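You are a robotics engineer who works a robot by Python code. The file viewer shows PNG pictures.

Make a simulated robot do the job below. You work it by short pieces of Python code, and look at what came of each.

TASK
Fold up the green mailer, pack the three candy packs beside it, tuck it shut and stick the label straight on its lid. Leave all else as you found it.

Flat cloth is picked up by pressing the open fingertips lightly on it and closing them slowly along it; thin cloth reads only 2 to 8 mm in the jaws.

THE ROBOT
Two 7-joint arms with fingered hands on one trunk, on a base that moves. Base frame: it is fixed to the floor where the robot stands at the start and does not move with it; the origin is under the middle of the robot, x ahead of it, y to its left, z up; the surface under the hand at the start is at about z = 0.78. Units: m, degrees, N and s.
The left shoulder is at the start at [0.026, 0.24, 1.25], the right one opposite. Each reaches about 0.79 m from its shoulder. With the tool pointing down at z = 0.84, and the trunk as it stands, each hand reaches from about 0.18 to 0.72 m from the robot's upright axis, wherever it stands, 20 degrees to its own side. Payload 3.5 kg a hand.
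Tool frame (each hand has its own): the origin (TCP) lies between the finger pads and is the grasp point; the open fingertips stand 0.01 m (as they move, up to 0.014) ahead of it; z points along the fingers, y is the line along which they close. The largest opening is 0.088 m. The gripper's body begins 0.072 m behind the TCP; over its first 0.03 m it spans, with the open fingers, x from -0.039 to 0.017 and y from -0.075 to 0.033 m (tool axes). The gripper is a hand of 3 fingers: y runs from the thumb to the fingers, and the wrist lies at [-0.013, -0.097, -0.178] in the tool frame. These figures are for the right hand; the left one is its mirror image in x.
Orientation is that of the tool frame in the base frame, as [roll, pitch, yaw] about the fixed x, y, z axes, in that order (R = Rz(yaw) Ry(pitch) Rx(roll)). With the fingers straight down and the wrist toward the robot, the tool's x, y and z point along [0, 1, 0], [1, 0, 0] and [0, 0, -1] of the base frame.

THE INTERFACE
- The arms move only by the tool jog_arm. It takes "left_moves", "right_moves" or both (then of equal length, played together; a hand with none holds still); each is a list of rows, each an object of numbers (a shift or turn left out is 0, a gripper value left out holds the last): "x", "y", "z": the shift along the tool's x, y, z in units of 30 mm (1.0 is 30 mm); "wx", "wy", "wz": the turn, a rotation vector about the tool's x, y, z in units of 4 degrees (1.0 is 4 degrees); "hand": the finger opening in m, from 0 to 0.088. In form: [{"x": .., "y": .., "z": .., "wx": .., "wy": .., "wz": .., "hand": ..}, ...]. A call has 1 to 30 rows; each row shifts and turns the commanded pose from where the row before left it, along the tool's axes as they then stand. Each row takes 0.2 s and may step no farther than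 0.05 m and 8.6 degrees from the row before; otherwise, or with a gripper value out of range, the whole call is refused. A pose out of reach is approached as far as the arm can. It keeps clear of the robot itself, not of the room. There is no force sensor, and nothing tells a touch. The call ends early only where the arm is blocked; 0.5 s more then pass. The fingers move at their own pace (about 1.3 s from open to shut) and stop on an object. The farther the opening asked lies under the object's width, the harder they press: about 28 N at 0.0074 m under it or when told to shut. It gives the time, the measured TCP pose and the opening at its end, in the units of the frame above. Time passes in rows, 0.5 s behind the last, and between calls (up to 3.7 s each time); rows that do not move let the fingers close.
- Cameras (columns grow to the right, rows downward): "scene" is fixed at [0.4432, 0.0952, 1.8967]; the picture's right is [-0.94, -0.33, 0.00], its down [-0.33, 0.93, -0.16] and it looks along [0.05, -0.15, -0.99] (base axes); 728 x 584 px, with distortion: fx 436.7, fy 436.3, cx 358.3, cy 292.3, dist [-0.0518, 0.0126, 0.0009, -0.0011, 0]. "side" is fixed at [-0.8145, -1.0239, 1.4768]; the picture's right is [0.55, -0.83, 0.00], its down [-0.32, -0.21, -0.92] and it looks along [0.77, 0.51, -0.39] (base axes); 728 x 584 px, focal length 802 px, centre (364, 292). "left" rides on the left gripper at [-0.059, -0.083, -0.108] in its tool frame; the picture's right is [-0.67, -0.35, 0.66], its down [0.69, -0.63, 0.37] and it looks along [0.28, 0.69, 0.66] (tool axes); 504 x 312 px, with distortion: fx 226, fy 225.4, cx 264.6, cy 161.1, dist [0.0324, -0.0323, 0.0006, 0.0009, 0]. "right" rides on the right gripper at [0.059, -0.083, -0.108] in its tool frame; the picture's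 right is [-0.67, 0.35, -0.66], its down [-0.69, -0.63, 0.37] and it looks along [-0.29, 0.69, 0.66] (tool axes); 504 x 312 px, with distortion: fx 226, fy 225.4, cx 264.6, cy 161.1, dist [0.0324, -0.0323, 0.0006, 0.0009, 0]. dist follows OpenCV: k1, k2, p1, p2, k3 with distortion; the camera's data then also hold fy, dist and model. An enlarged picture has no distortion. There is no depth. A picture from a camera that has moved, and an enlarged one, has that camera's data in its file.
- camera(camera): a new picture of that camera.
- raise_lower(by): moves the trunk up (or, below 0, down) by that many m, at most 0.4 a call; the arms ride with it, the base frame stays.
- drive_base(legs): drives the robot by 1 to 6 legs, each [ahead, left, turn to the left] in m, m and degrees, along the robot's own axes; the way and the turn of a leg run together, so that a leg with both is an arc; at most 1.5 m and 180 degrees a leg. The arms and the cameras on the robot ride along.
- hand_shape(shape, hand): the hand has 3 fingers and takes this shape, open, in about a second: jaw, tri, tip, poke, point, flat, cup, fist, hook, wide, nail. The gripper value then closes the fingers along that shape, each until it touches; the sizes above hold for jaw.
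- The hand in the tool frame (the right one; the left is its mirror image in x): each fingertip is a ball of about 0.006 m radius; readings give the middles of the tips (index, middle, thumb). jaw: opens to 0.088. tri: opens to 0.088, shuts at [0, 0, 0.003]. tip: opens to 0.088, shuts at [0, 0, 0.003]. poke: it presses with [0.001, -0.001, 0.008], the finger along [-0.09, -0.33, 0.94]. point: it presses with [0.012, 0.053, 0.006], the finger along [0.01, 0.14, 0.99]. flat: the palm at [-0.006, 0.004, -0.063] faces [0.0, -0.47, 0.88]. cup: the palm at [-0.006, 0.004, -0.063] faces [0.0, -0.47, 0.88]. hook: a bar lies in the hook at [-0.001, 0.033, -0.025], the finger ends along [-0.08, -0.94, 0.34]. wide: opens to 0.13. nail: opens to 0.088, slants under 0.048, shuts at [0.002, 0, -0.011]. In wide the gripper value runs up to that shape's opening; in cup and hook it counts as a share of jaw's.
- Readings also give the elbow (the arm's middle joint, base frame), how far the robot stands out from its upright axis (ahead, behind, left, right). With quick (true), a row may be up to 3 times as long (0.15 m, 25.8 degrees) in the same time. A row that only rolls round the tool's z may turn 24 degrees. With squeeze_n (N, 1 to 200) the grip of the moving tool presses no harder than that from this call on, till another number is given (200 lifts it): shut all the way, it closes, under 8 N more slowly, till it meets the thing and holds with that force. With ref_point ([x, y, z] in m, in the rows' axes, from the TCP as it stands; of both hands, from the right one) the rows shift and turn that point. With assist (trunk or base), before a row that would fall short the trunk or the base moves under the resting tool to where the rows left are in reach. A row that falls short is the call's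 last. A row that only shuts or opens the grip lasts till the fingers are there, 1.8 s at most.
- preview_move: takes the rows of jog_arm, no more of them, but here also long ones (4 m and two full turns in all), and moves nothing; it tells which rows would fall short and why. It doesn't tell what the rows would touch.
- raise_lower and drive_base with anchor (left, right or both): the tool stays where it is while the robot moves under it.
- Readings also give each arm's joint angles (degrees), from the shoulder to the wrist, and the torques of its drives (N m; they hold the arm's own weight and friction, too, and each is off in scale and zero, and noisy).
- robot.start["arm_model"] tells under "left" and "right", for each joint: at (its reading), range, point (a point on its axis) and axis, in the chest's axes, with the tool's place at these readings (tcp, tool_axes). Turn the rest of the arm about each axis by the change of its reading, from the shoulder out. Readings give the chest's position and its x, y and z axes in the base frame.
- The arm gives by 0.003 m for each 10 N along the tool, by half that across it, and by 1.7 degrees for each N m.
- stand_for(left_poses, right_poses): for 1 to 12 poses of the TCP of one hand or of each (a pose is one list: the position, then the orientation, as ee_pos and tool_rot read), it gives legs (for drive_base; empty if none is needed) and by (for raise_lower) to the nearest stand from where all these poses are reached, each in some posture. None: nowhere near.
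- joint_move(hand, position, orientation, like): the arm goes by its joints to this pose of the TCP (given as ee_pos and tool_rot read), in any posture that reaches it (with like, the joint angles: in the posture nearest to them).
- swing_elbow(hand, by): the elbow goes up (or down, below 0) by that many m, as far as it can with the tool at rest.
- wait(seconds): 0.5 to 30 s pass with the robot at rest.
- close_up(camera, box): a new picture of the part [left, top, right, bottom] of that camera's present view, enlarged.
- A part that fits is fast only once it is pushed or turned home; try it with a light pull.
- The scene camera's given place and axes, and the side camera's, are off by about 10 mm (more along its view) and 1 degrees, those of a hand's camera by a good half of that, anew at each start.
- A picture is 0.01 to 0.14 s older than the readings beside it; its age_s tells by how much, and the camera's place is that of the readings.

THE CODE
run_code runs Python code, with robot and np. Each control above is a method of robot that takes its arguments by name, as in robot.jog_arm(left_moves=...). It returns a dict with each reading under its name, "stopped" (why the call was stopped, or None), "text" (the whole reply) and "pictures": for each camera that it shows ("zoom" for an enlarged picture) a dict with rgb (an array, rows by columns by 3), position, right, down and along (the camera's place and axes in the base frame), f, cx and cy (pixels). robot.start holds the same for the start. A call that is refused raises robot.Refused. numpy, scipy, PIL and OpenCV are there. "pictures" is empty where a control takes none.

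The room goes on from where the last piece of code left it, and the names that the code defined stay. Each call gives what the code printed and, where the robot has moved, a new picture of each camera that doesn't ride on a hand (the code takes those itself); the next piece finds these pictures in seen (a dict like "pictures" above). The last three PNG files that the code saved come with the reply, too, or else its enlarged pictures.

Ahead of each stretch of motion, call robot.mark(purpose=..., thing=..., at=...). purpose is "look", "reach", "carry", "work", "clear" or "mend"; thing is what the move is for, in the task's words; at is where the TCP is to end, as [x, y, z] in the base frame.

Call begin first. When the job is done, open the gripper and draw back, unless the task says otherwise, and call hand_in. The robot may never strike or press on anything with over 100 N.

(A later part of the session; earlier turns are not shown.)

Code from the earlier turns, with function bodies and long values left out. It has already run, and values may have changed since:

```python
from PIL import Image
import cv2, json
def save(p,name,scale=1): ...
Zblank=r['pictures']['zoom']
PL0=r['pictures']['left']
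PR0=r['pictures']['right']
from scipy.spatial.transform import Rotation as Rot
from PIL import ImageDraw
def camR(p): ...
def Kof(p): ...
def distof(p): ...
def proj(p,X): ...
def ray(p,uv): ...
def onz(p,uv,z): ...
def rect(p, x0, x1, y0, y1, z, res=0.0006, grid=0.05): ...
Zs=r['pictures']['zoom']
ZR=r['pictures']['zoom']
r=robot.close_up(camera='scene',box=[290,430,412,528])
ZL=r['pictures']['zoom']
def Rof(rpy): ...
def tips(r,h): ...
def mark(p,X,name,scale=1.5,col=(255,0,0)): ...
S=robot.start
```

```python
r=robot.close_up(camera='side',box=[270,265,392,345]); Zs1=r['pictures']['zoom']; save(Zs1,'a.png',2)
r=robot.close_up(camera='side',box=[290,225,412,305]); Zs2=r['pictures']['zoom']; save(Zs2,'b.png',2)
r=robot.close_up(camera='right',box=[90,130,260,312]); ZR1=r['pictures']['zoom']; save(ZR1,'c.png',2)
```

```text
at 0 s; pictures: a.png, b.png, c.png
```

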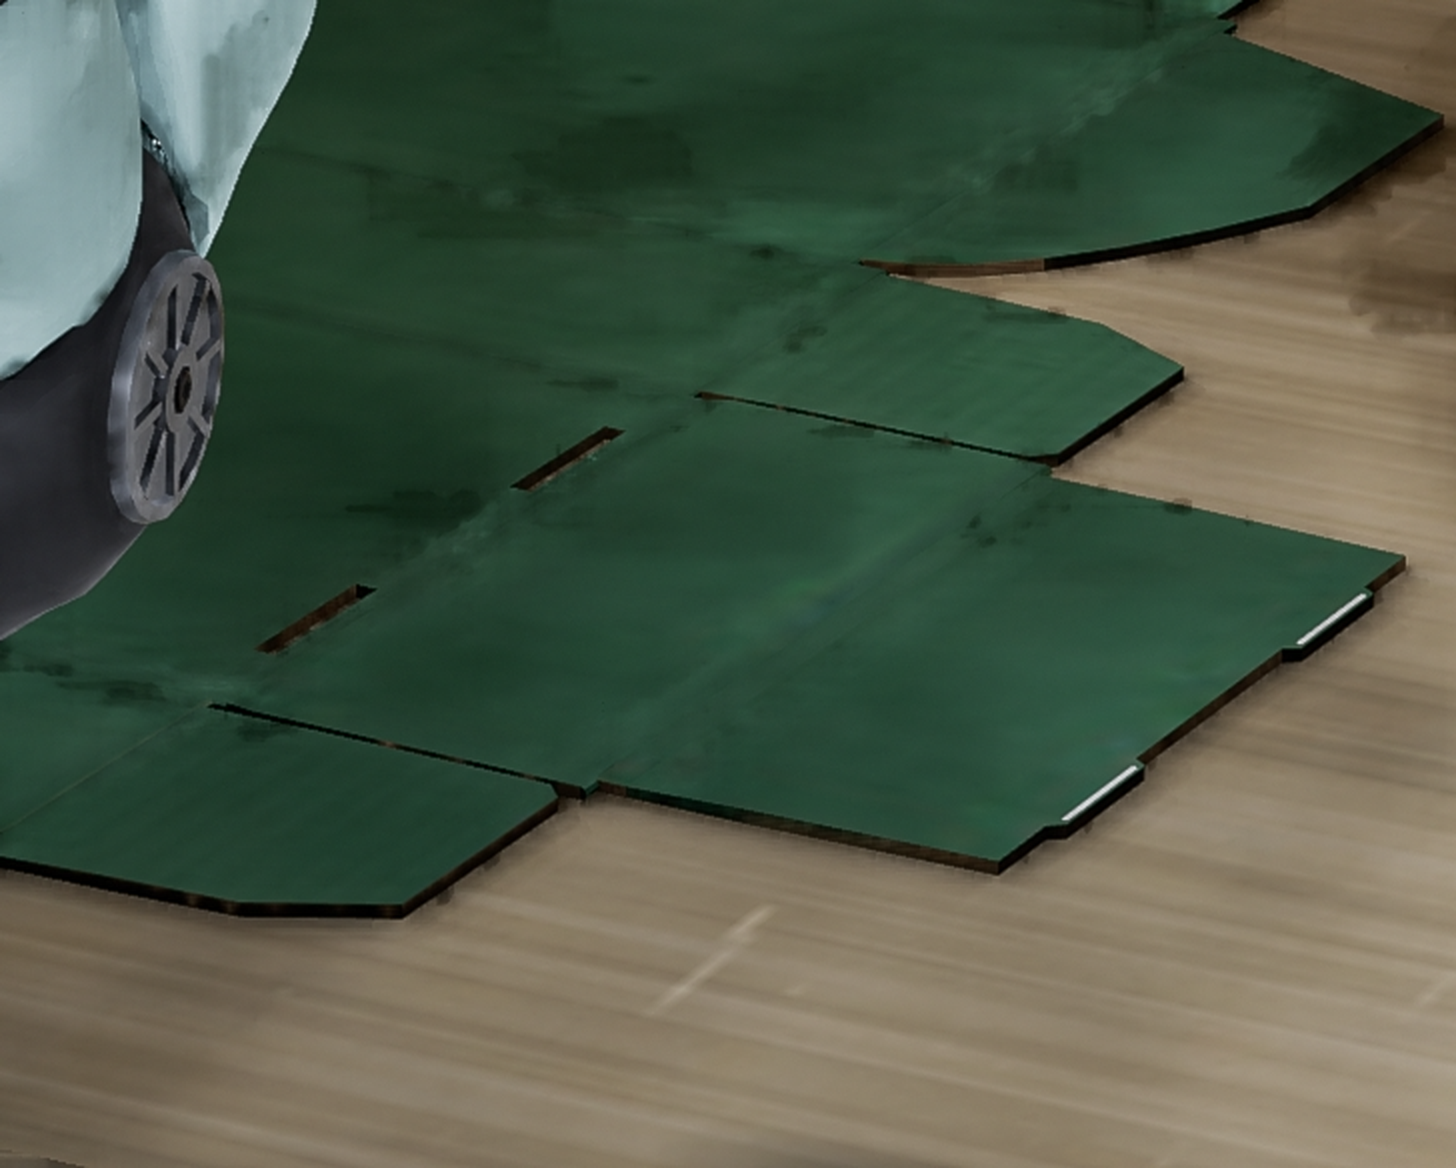

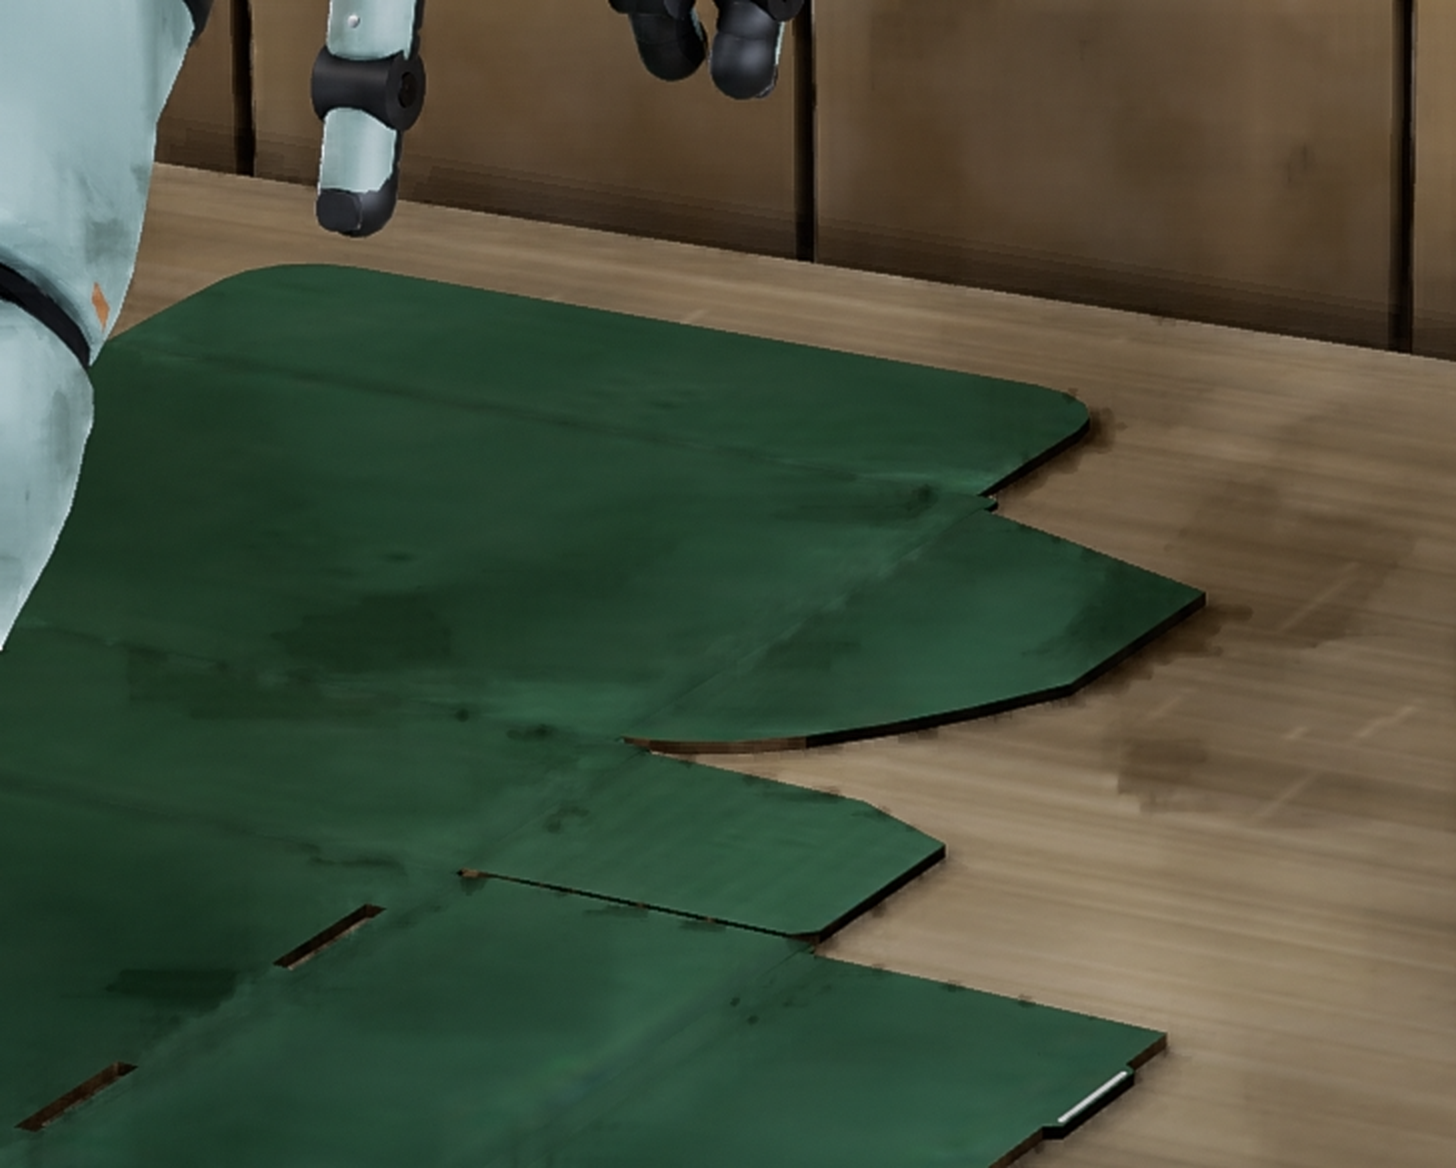

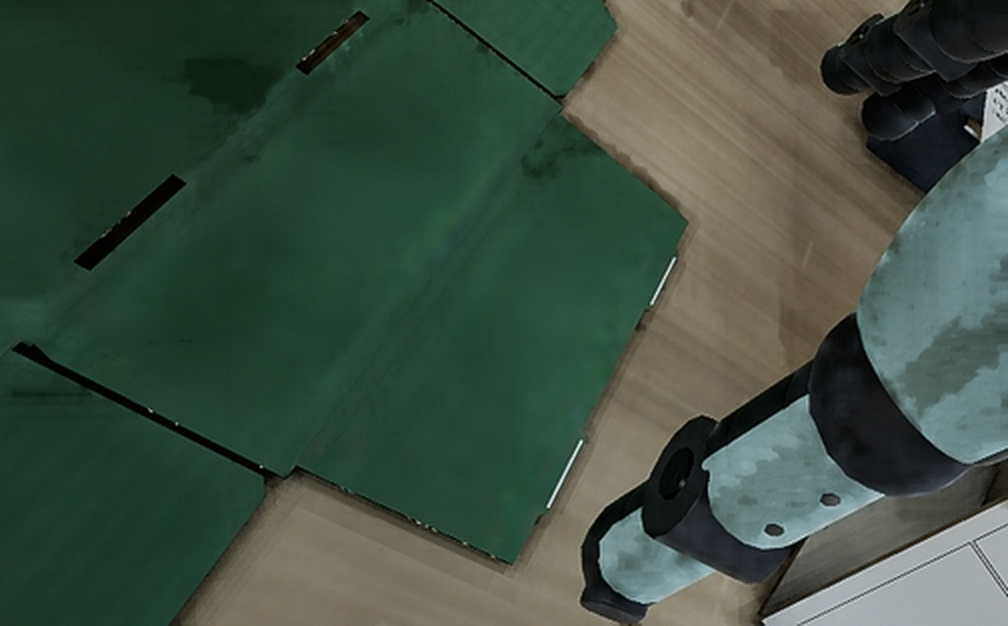

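```python
def cu(cam,box): return robot.close_up(camera=cam,box=box)['pictures']['zoom']
T1=cu('scene',[285,228,425,340]); save(T1,'a.png',2)
T2=cu('scene',[260,350,410,470]); save(T2,'b.png',2)
T3=cu('scene',[150,245,345,402]); save(T3,'c.png',2)
```

```text
at 0 s; pictures: a.png, b.png, c.png
```

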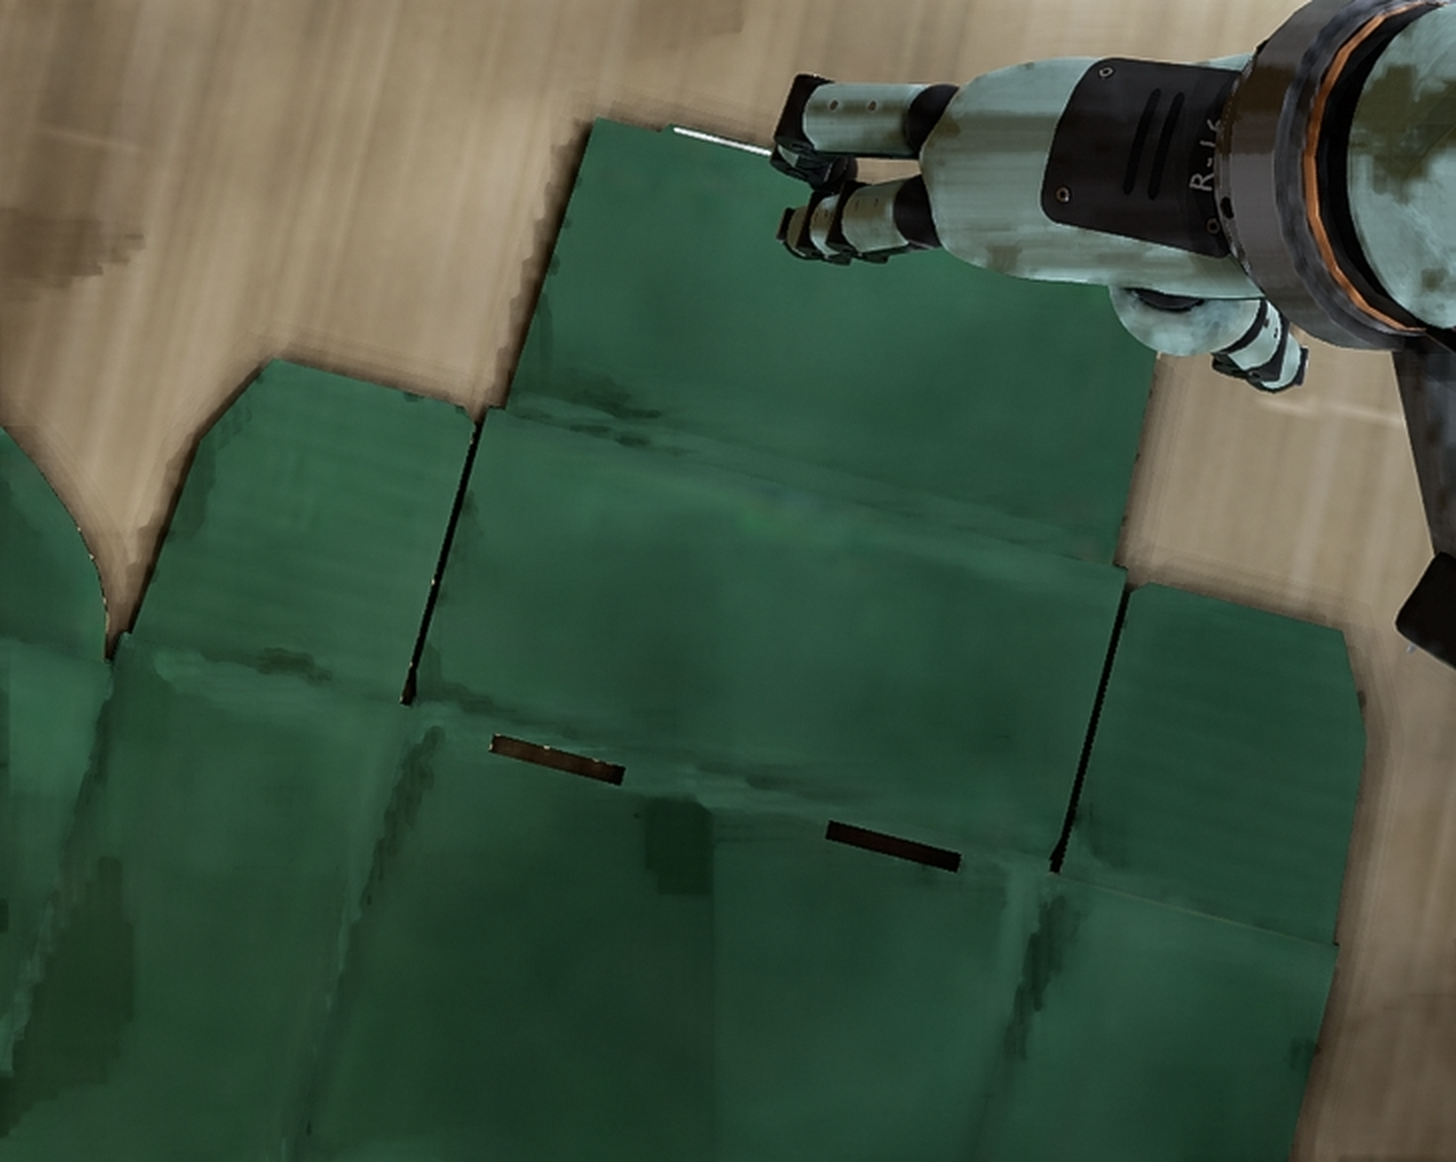

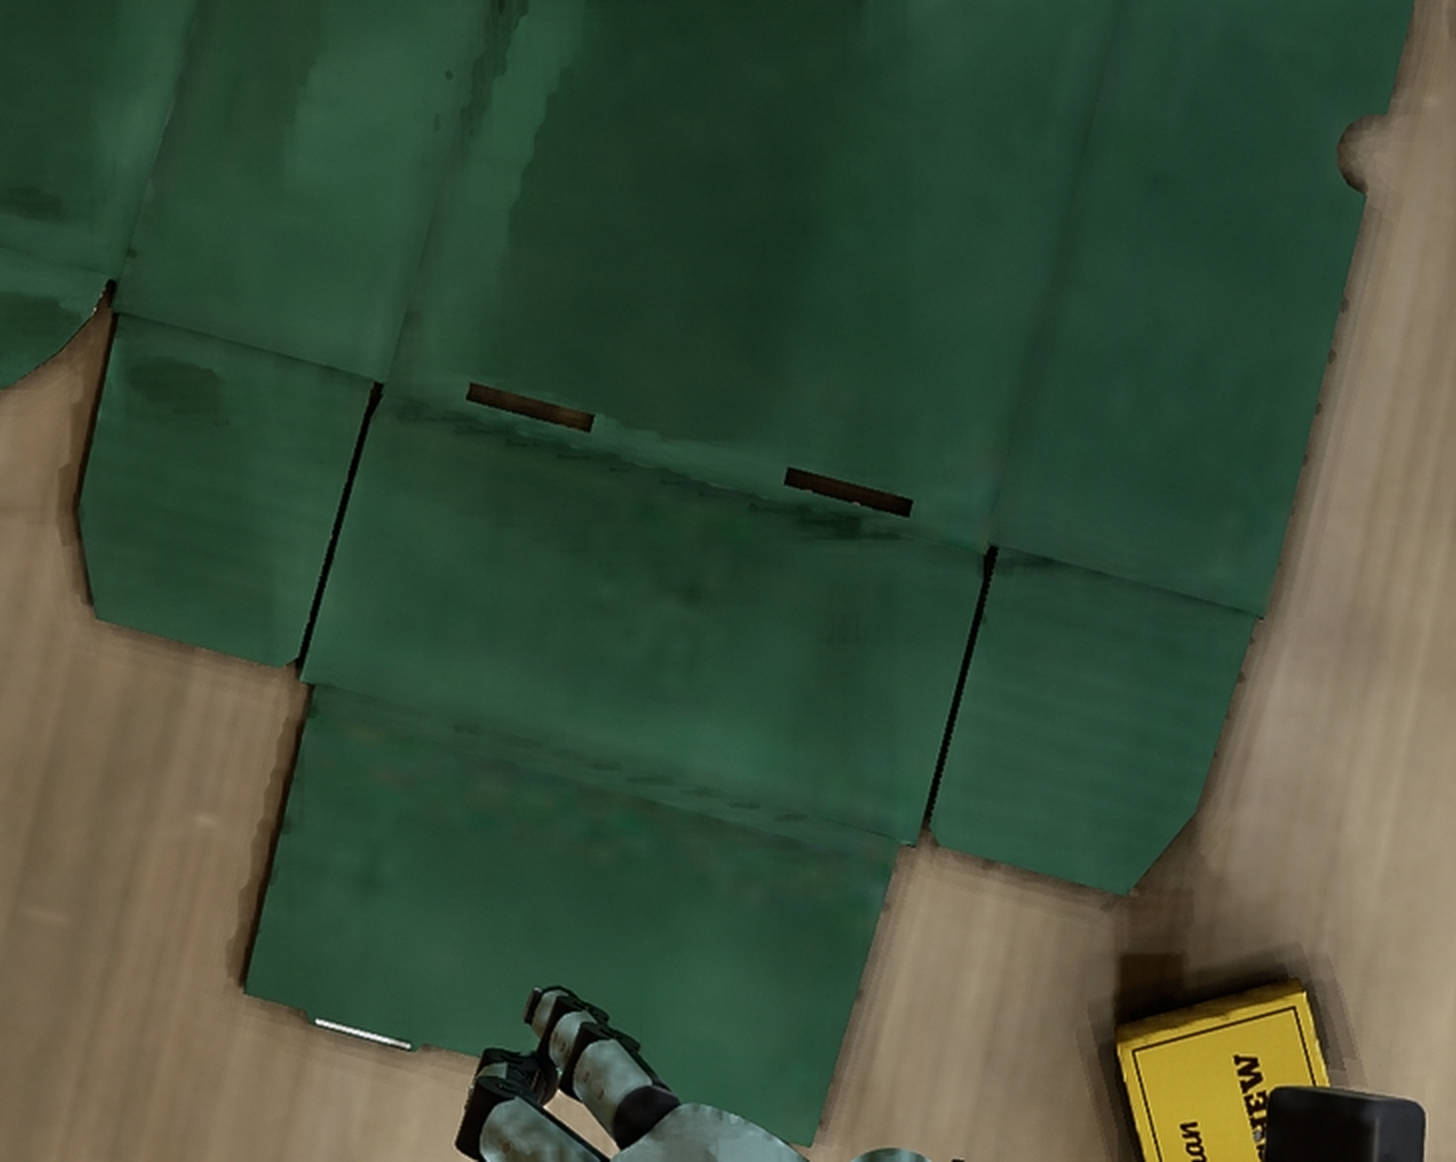

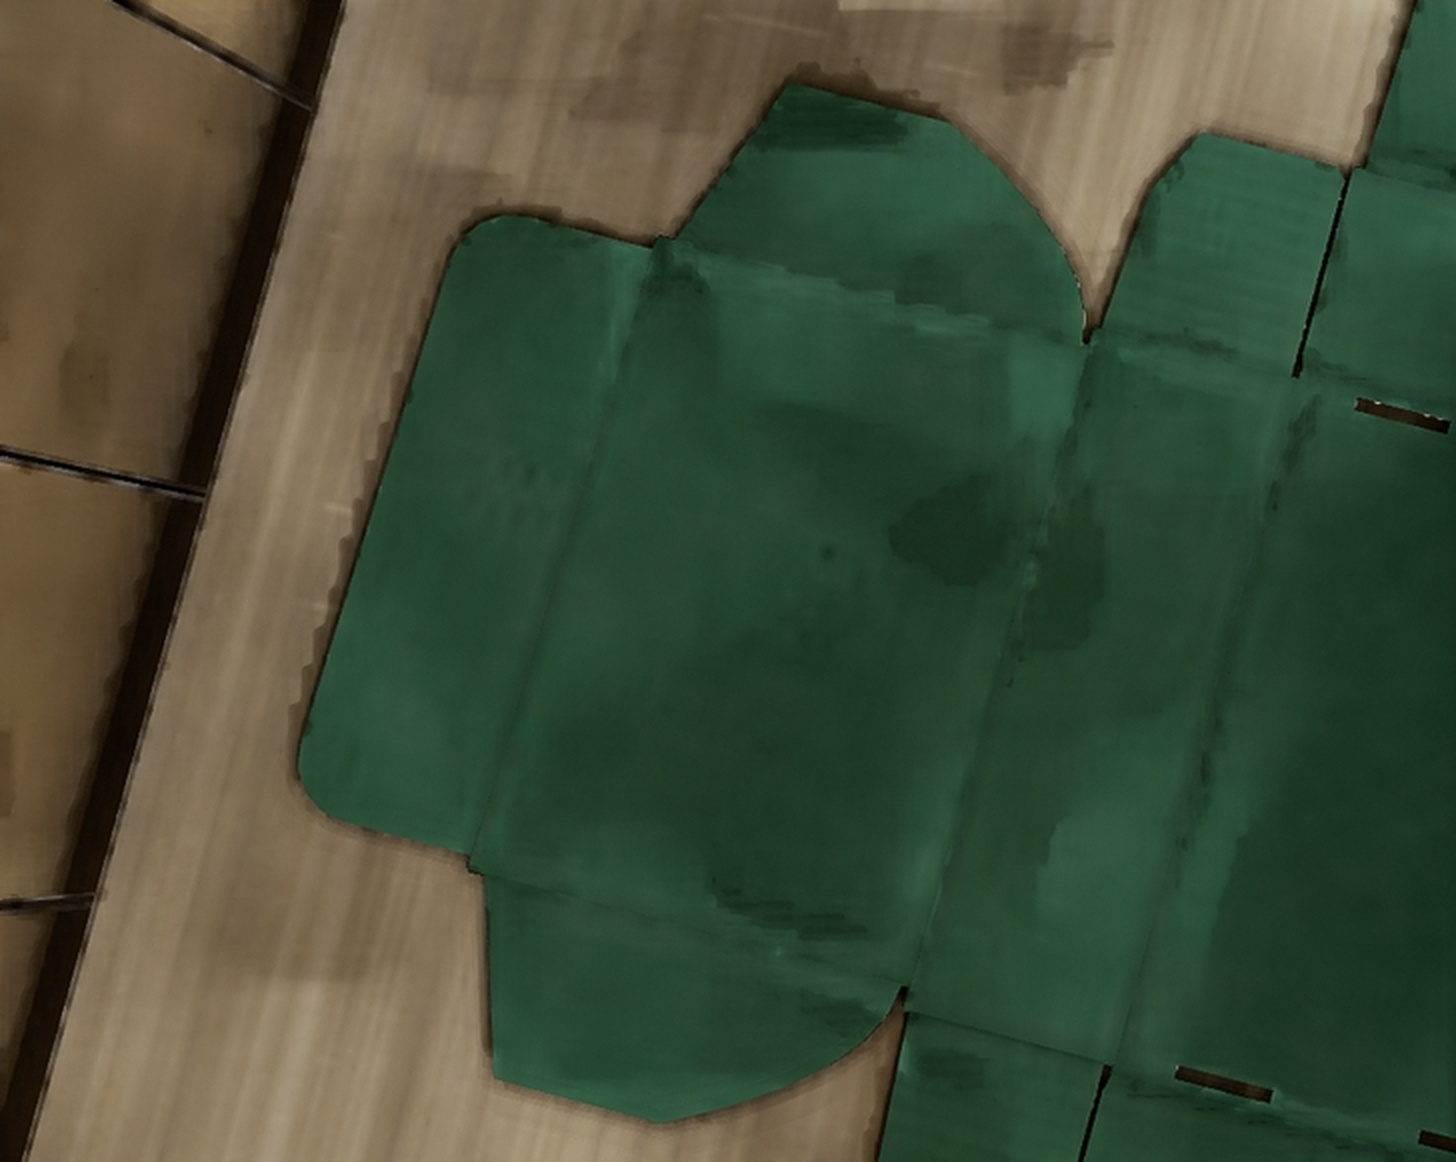

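```python
H1=cu('right',[20,20,330,312]); save(H1,'a.png',3)
H2=cu('left',[200,30,504,312]); save(H2,'b.png',3)
print({k:v for k,v in H1.items() if k!='rgb'})
```

```text
{'position': array([ 0.3696, -0.0588,  1.0931]), 'right': array([ 0.3496, -0.6685,  0.6564]), 'down': array([-0.6299, -0.6864, -0.3636]), 'along': array([ 0.6936, -0.2863, -0.6609]), 'f': 230.7, 'cx': 305.1, 'cy': 150.9, 'age_s': 0.042}
at 0 s; pictures: a.png, b.png
```

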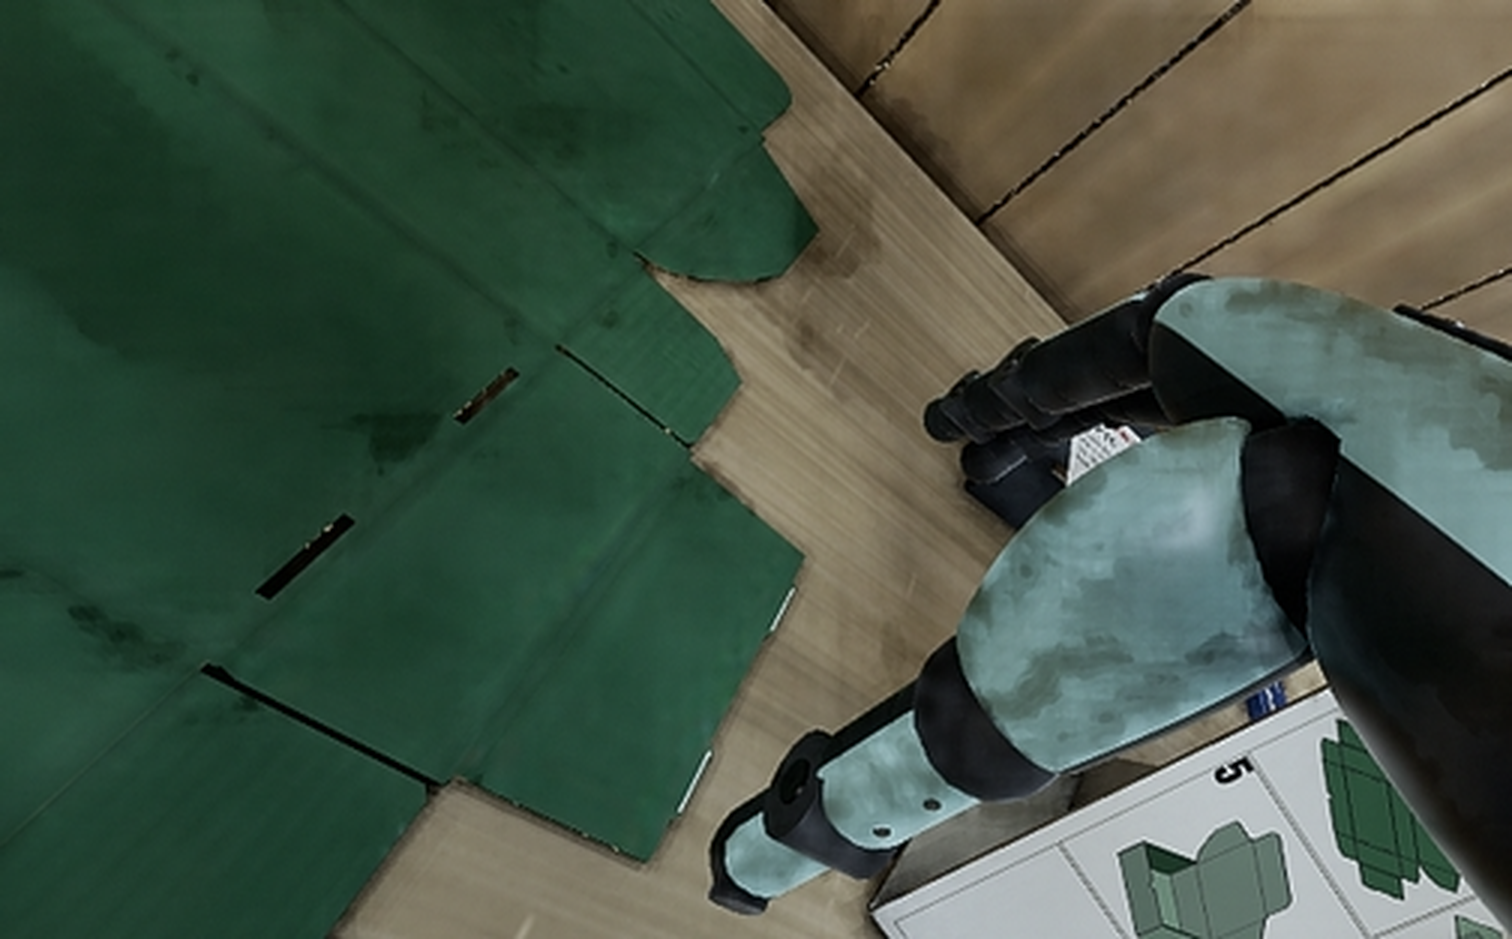

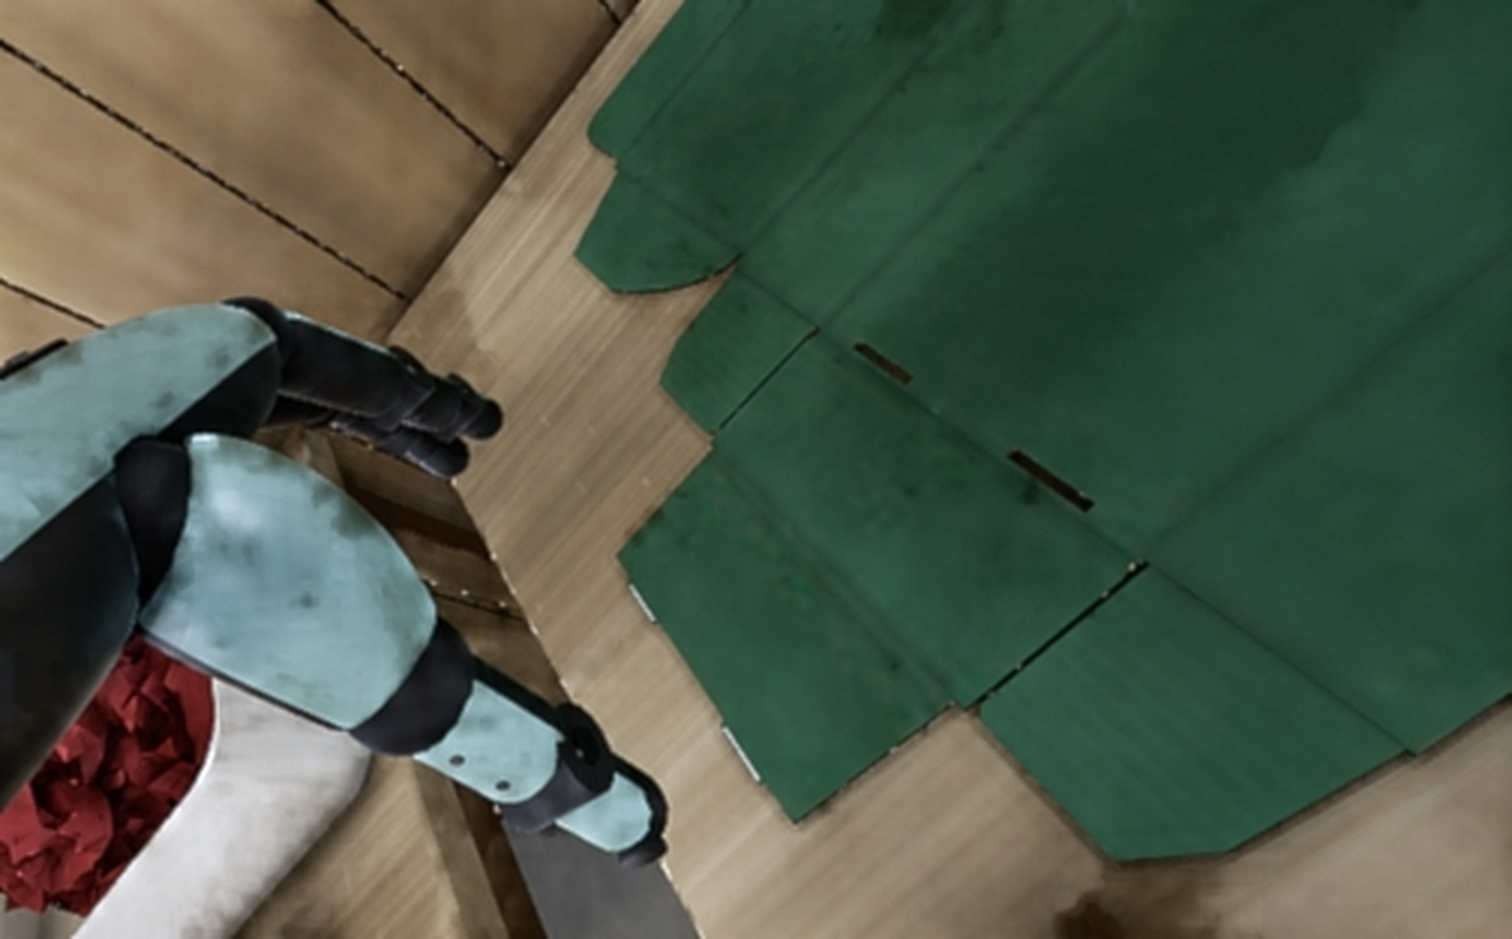

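```python
from scipy.optimize import least_squares
obs=[]
def add(name,**kw):
    for k,v in kw.items(): obs.append((name,k,v))
PIC={'T1':(T1,2,'scene'),'T2':(T2,2,'scene'),'T3':(T3,2,'scene'),'H1':(H1,3,'right'),'H2':(H2,3,'left'),'Zs1':(Zs1,2,'side'),'Zs2':(Zs2,2,'side'),'ZR':(ZR,1.5,'scene'),'ZL':(ZL,1.5,'scene')}
add('Rif',T1=(597,118),H1=(804,557),Zs1=(1405,556),Zs2=(1166,1033))
add('Rin',H1=(647,861),Zs1=(997,861))
add('Rs1a',T1=(492,743),H1=(515,372),Zs1=(615,429),Zs2=(376,907))
add('Rs1b',T1=(623,776),H1=(458,419),Zs1=(520,488),Zs2=(281,965))
add('Rs2a',T1=(828,830),H1=(349,518),Zs1=(367,587),Zs2=(126,1065))
add('Rs2b',T1=(959,863),H1=(260,596),Zs1=(264,651),Zs2=(25,1129))
add('Rcb',T1=(406,704),H1=(557,346),Zs1=(701,394),Zs2=(462,871),T3=(1297,376))
add('Rcf',T1=(1055,872),H1=(205,665),Zs1=(214,704))
add('Reb',T1=(275,359),H1=(741,382),Zs1=(1183,367),Zs2=(945,845),T3=(1201,132))
add('Ref',T1=(1343,631),Zs1=(403,905))
add('Rlf',T3=(790,84),H1=(817,231),Zs1=(1443,115),Zs2=(1205,592))
add('Rlg',T3=(950,122),Zs1=(1310,207),Zs2=(1071,684))
add('Rlh',T3=(1086,344),T1=(108,661),Zs2=(623,739),H1=(636,254))
add('Rlt',T3=(657,236),Zs2=(997,502),H1=(765,138))
add('Lif',T2=(245,992),H2=(617,555)); add('Lin',T2=(812,1146),H2=(795,823))
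add('Ls1a',T2=(469,391),H2=(858,345),T3=(1177,1073)); add('Ls1b',T2=(592,423),H2=(908,381),T3=(1272,1096))
add('Ls2a',T2=(786,476),H2=(1012,453)); add('Ls2b',T2=(911,509),H2=(1090,507))
add('Lcb',T2=(378,383),H2=(816,329),T3=(1107,1067)); add('Lcf',T2=(993,547),H2=(1146,564))
add('Leb',T2=(97,619),H2=(661,383)); add('Lef',T2=(1128,894),H2=(1114,859)); add('Lef2',T2=(1197,814),H2=(1228,850))
add('Lwf',T2=(1263,618),H2=(1417,754)); add('Llf',T3=(495,1077),H2=(575,255)); add('Llg',T3=(660,1124),H2=(615,292)); add('Llh',T3=(904,987),T2=(111,281),H2=(738,258))
tR=tips(S,'right'); tL=tips(S,'left')
known=[(tR[0],'H1',(946,420),5),(tR[1],'H1',(985,463),5),(tR[2],'H1',(738,888),7),(tR[2],'Zs2',(357,205),6),(tR[0],'Zs2',(669,50),6),(tR[1],'Zs2',(745,66),6),
(tL[0],'H2',(481,417),5),(tL[1],'H2',(446,456),5),(tL[2],'H2',(640,838),7),(tR[2],'T1',(1280,365),12),(tR[0],'T1',(805,235),12),(tR[1],'T1',(828,165),12),(tL[0],'ZL',(245,222),12),(tL[2],'ZL',(655,392),12)]
cams=['scene','side','left','right']
names=sorted(set(o[0] for o in obs))
def adj(p,c6):
    # c6: shift and rotation in the camera's own axes
    R=camR(p); q=dict(p)
    q['position']=np.array(p['position'])+c6[:3]@R
    R2=Rot.from_rotvec(c6[3:]).as_matrix().T@R
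    q['right'],q['down'],q['along']=R2
    return q
def pk(k,v): return (np.array(v,float)+0.5)/PIC[k][1]-0.5
X0=np.array([onz(PIC[[o for o in obs if o[0]==n][0][1]][0],pk(*[o for o in obs if o[0]==n][0][1:]),0.783)[0] for n in names])
flat=[i for i,n in enumerate(names) if n[1] in 'sc']
def res(x):
    C={c:x[6*i:6*i+6] for i,c in enumerate(cams)}; zt=x[24]; X=x[25:].reshape(-1,3)
    P={k:adj(v[0],C[v[2]]) for k,v in PIC.items()}
    r=[]
    for n,k,v in obs: r+=list((proj(P[k],X[names.index(n)])[0]-pk(k,v))*PIC[k][1]/1.5)
    for Xk,k,v,s in known: r+=list((proj(P[k],Xk)[0]-pk(k,v))*PIC[k][1]/s)
    for c in cams:
        s=1 if c in('scene','side') else 0.6
        r+=list(C[c]/(s*np.array([.007,.007,.012,.012,.012,.012])))
    r+=list((X[flat,2]-zt)/0.0003); r.append((zt-0.783)/0.005)
    return np.array(r)
sol=least_squares(res,np.r_[np.zeros(24),0.783,X0.ravel()],x_scale=0.01)
x=sol.x; CAL={c:x[6*i:6*i+6] for i,c in enumerate(cams)}
cov=np.linalg.inv(sol.jac.T@sol.jac); sd=np.sqrt(np.diag(cov))
for c in cams: print(c,np.round(CAL[c][:3]*1000,1),np.round(np.degrees(CAL[c][3:]),2))
print('z',x[24],sd[24],'rms',np.sqrt(np.mean(sol.fun**2)))
XP=dict(zip(names,x[25:].reshape(-1,3)))
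for i,n in enumerate(names): print(n,np.round(XP[n],4),np.round(sd[25+3*i:28+3*i]*1000,1))
print(np.round(sol.fun[2*len(obs):2*len(obs)+2*len(known)].reshape(-1,2),1).tolist())
```

```text
scene [ 5.8  2.8 -6.9] [-1.02 -0.32  0.39]
side [-0.7 -5.4  4.9] [0.45 0.22 0.18]
left [ 5.5 -2.7 -0.9] [-0.06  0.32 -0.48]
right [ 4.1 -0.4 13.6] [-0.38 -0.3   0.22]
z 0.7808728720378472 0.0012548350382730587 rms 0.6323937545701417
Lcb [0.5569 0.2361 0.7808] [1.2 1.1 1.3]
Lcf [0.3897 0.2231 0.7808] [1.  1.  1.3]
Leb [0.6061 0.3167 0.7789] [1.4 1.4 2.3]
Lef [0.3289 0.2942 0.7837] [1.1 1.2 4.4]
Lef2 [0.3186 0.2686 0.7877] [1.  1.1 4.2]
Lif [0.5368 0.3923 0.7792] [1.4 1.5 2.4]
Lin [0.3854 0.3806 0.7788] [1.2 1.5 2.9]
Llf [0.7566 0.3085 0.7775] [2.  1.6 2.8]
Llg [0.697  0.3047 0.7761] [1.7 1.5 2.6]
Llh [0.6331 0.2343 0.7791] [1.4 1.2 2.3]
Ls1a [0.5334 0.23   0.7808] [1.1 1.  1.3]
Ls1b [0.5001 0.2272 0.7809] [1.1 1.  1.3]
Ls2a [0.4471 0.2234 0.7809] [1.  1.  1.3]
Ls2b [0.4137 0.2207 0.7809] [1.  1.  1.3]
Lwf [0.3172 0.2169 0.7822] [1.  1.  2.7]
Rcb [ 0.5757 -0.0114  0.7807] [1.2 0.8 1.3]
Rcf [ 0.4087 -0.0239  0.7807] [0.9 0.9 1.3]
Reb [ 0.6366 -0.0832  0.7813] [1.3 0.9 1.1]
Ref [ 0.3591 -0.1043  0.7813] [1.  1.  1.1]
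Rif [ 0.5797 -0.1688  0.7819] [1.2 1.  1. ]
Rin [ 0.4283 -0.18    0.7818] [1.1 1.  1. ]
Rlf [ 0.7834 -0.0522  0.7811] [1.8 1.1 1.3]
Rlg [ 0.7236 -0.0573  0.7811] [1.6 1.  1.2]
Rlh [0.6503 0.0025 0.7805] [1.4 0.9 1.3]
Rlt [0.809  0.0153 0.7799] [1.9 1.1 1.5]
Rs1a [ 0.5517 -0.0087  0.7809] [1.1 0.8 1.3]
Rs1b [ 0.5181 -0.011   0.7811] [1.  0.8 1.3]
Rs2a [ 0.4652 -0.0151  0.7809] [0.9 0.8 1.3]
Rs2b [ 0.4314 -0.0177  0.781 ] [0.9 0.8 1.3]
[[-0.4, 2.1], [-0.4, 0.8], [1.8, -2.4], [-0.5, -1.2], [0.2, 0.7], [-0.7, -0.0], [0.1, 0.9], [0.2, 0.5], [-1.0, -0.9], [0.2, -0.6], [1.6, -0.4], [1.1, 0.1], [1.6, 0.1], [0.1, -0.1]]
at 0 s; pictures: none, as the robot has not moved
```

```python
def cal(p,cam): return adj(p,CAL[cam])
def snap(cam,box=None):
    if box is None: return cal(robot.camera(camera=cam)['pictures'][cam],cam)
    return cal(cu(cam,box),cam)
C0=np.mean([XP[n] for n in('Lcb','Lcf','Rcb','Rcf')],0)
d=(XP['Lif']+XP['Lin']-XP['Rif']-XP['Rin']); th0=np.degrees(np.arctan2(-d[0],d[1]))
print(C0,th0)
def Rz(a): return Rot.from_euler('z',a,degrees=True).as_matrix()
def Rx(a): return Rot.from_euler('x',a,degrees=True).as_matrix()
def Ry(a): return Rot.from_euler('y',a,degrees=True).as_matrix()
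def b0(P): return (np.array(P)-C0)@Rz(th0)
def pt(k,v,z=0.781): return onz(cal(PIC[k][0],PIC[k][2]),pk(k,v),z)[0]
for n,k,v in obs:
    if k in('T1','T2','T3'): print(n,k,np.round(b0(pt(k,v))[:2]*1000,1))
for n,k,v in [('wall-strip far','T1',(484,420)),('strip corner far','T1',(488,407)),('inner root far','T1',(505,408)),('strip corner near','T1',(1127,567)),('inner root near','T1',(1115,563)),('tab','T1',(670,125)),('earB chamfer','T1',(202,437)),('earB root top','T1',(132,633)),('wall top corner','T1',(123,632)),('earB bottom','T1',(463,406)),('Rwf','T1',(1338,945)),('notch','T2',(1338,152)),('notch a','T2',(1366,196)),('notch b','T2',(1388,115)),('tuck far','T3',(380,480)),('tuck far','T3',(305,725)),('tuck side','T3',(560,224)),('tuck root','T3',(650,246)),('flap root','T3',(677,237)),('lid corner','T3',(470,870)),('curve','T3',(1040,210)),('curve','T3',(1075,272)),('curve','T3',(1000,168)),('tuck crease','T3',(560,575)),('lid crease','T3',(975,755)),('back crease','T2',(430,240)),('front crease','T2',(1050,290))]:
    print(n,np.round(b0(pt(k,v))[:2]*1000,1))
SC0=snap('scene')
rect(SC0,-0.05,1.1,-0.95,0.75,0.778,res=0.0012,grid=0.1).save('a.png')
```

```text
[0.48273763 0.10597325 0.7807796 ] 4.370738780014335
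Rif T1 [  75.9 -281.5]
Rs1a T1 [  60.2 -119.6]
Rs1b T1 [  26.3 -119.7]
Rs2a T1 [ -26.7 -119.4]
Rs2b T1 [ -60.4 -119.6]
Rcb T1 [  83.6 -123.7]
Rcb T3 [  83.3 -124.1]
Rcf T1 [ -84.1 -123.4]
Reb T1 [ 138.9 -200.5]
Reb T3 [ 139.7 -200.7]
Ref T1 [-139.3 -200.4]
Rlf T3 [ 287.7 -180.7]
Rlg T3 [ 228.  -181.7]
Rlh T3 [ 158.9 -116.3]
Rlh T1 [ 159.  -115.5]
Rlt T3 [ 318.1 -115.5]
Lif T2 [ 75.6 281. ]
Lin T2 [-76.1 280.8]
Ls1a T2 [ 60.  119.8]
Ls1a T3 [ 59.9 120.1]
Ls1b T2 [ 26.5 119.6]
Ls1b T3 [ 26.2 119.3]
Ls2a T2 [-26.5 119.9]
Ls2b T2 [-60.4 119.8]
Lcb T2 [ 83.8 123.8]
Lcb T3 [ 83.8 124.2]
Lcf T2 [-83.6 123.8]
Leb T2 [138.8 200.6]
Lef T2 [-139.4  199.7]
Lef2 T2 [-151.8  175.8]
Lwf T2 [-156.4  123.5]
Llf T3 [287.4 180.6]
Llg T3 [227.7 181.4]
Llh T3 [159.2 115.8]
Llh T2 [159.4 116.2]
wall-strip far [  83.5 -198.5]
strip corner far [  83.4 -202. ]
inner root far [  79.1 -202.8]
strip corner near [ -82.9 -202.6]
inner root near [ -79.7 -202.9]
tab [  57.4 -284.4]
earB chamfer [ 151.4 -176.5]
earB root top [ 155.1 -123.8]
wall top corner [ 157.3 -123.5]
earB bottom [  89.6 -200.7]
Rwf [-156.5 -123.4]
notch [-146.7    1.9]
notch a [-156.6   11.2]
notch b [-157.2  -10.9]
tuck far [388.   -6.9]
tuck far [387.6  82. ]
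tuck side [ 353.1 -111. ]
tuck root [ 319.5 -111.4]
flap root [ 311.1 -116.9]
lid corner [316.7 115.4]
curve [ 188.  -158.8]
curve [ 169.7 -140.3]
curve [ 206. -170.]
tuck crease [316.3   9.3]
lid crease [157.3  33. ]
back crease [80.5 84.6]
front crease [-81.7  55.9]
at 0 s; pictures: a.png
```

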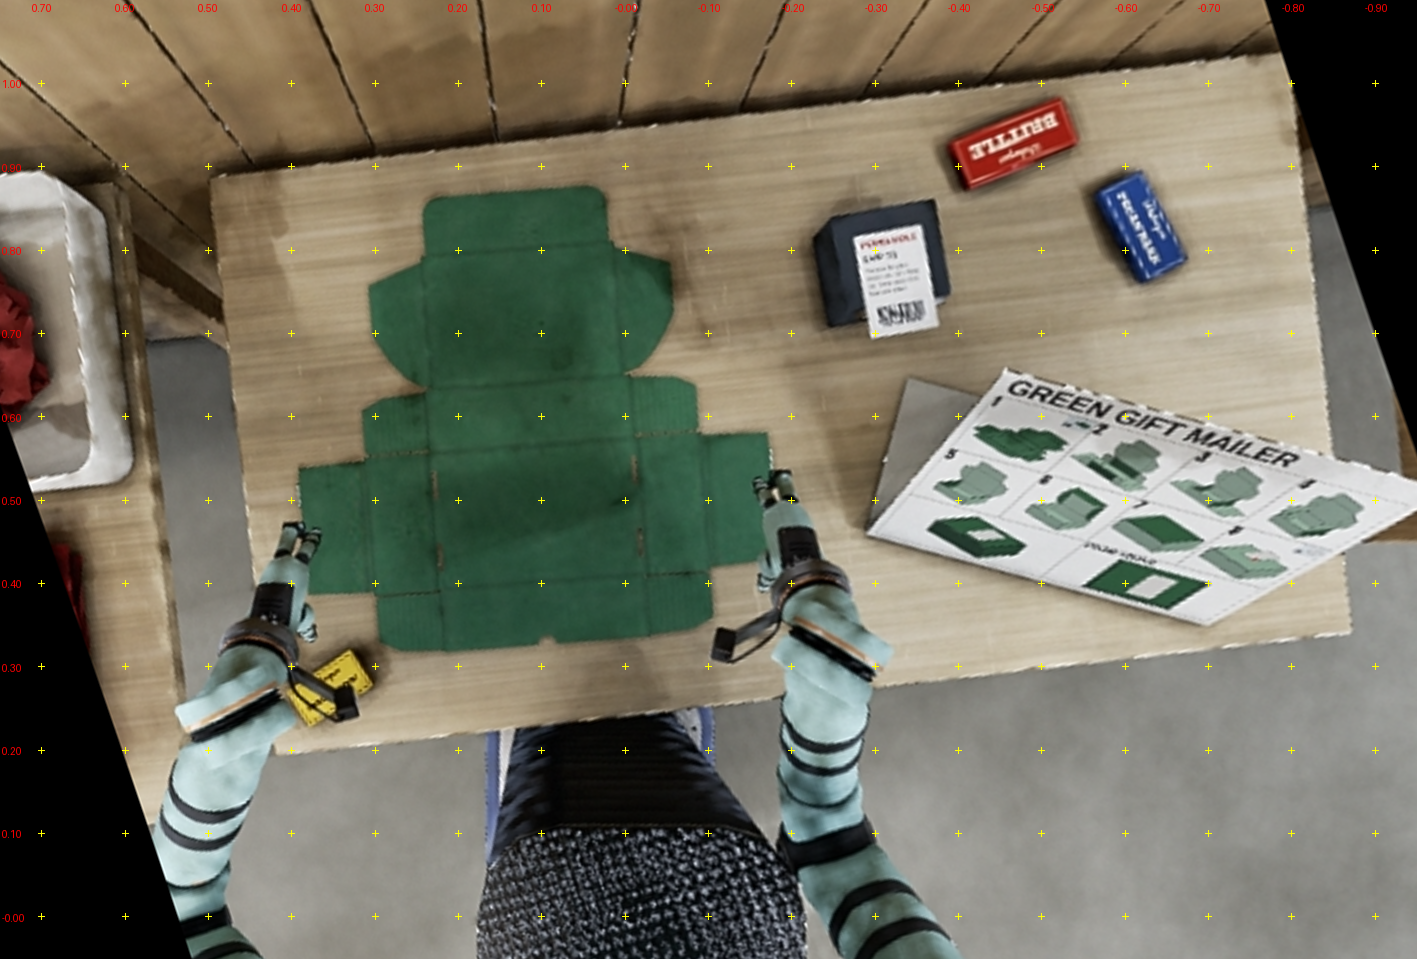

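```python
from scipy.spatial.transform import Slerp
D0=np.array([[0,1,0],[1,0,0],[0,0,-1.]])   # columns = tool x,y,z, fingers down, wrist to the robot
def ori(yaw=0,pitch=0,roll=0):
    # yaw: heading of tool y from +x; pitch>0: fingertips swing toward tool +y (thumb side lower); roll>0: fingertips swing to the left of that heading
    return Rz(yaw)@Rx(roll)@Ry(-pitch)@D0
def rpy(R): return Rot.from_matrix(R).as_euler('xyz',degrees=True)
ST={'r':S}
CMD={h:[np.array(S[h+'_ee_pos'],float),Rof(S[h+'_tool_rot'])] for h in('left','right')}
def torows(p0,R0,poses):
    rows=[]
    for q in poses:
        p,R=np.array(q[0],float),q[1]
        d=R0.T@(p-p0)/0.03; w=np.degrees(Rot.from_matrix(R0.T@R).as_rotvec())/4
        row=dict(x=d[0],y=d[1],z=d[2],wx=w[0],wy=w[1],wz=w[2]); row={k:float(v) for k,v in row.items()}
        if len(q)>2 and q[2] is not None: row['hand']=float(q[2])
        rows.append(row); p0,R0=p,R
    return rows
def prev(h,poses,show=True):
    r=robot.preview_move(**{h+'_moves':torows(*CMD[h],poses)})
    if show: print(r['text'])
    return r
r=prev('right',[([0.33,0.0,0.80],ori(4.4,10))]); print(r.keys())
for yaw in(4,25,45):
  for y in (0.0,0.08):
    print(yaw,y); prev('right',[([0.345,y,0.79],ori(yaw,10))])
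p=snap('side',[290,115,410,240]); save(p,'a.png',2)
p=snap('side',[0,60,400,400]); save(p,'b.png',1.5)
```

```text
every row is in reach
right fingertips at the last pose, as now bent (base frame): [[0.377, 0.008, 0.808], [0.379, -0.006, 0.807], [0.28, -0.004, 0.791]]
dict_keys(['stopped', 'text', 'every row is in reach', 'right fingertips at the last pose, as now bent (base frame)', 'pictures'])
4 0.0
every row is in reach
right fingertips at the last pose, as now bent (base frame): [[0.392, 0.008, 0.798], [0.394, -0.006, 0.797], [0.295, -0.004, 0.781]]
4 0.08
every row is in reach
right fingertips at the last pose, as now bent (base frame): [[0.392, 0.088, 0.798], [0.394, 0.074, 0.797], [0.295, 0.076, 0.782]]
25 0.0
every row is in reach
right fingertips at the last pose, as now bent (base frame): [[0.386, 0.024, 0.798], [0.393, 0.012, 0.797], [0.3, -0.021, 0.781]]
25 0.08
every row is in reach
right fingertips at the last pose, as now bent (base frame): [[0.386, 0.104, 0.798], [0.393, 0.092, 0.797], [0.3, 0.059, 0.782]]
45 0.0
every row is in reach
right fingertips at the last pose, as now bent (base frame): [[0.375, 0.037, 0.798], [0.386, 0.028, 0.797], [0.309, -0.035, 0.781]]
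45 0.08
every row is in reach
right fingertips at the last pose, as now bent (base frame): [[0.375, 0.117, 0.798], [0.386, 0.108, 0.797], [0.309, 0.045, 0.782]]
at 0 s; pictures: scene, side, a.png, b.png
```

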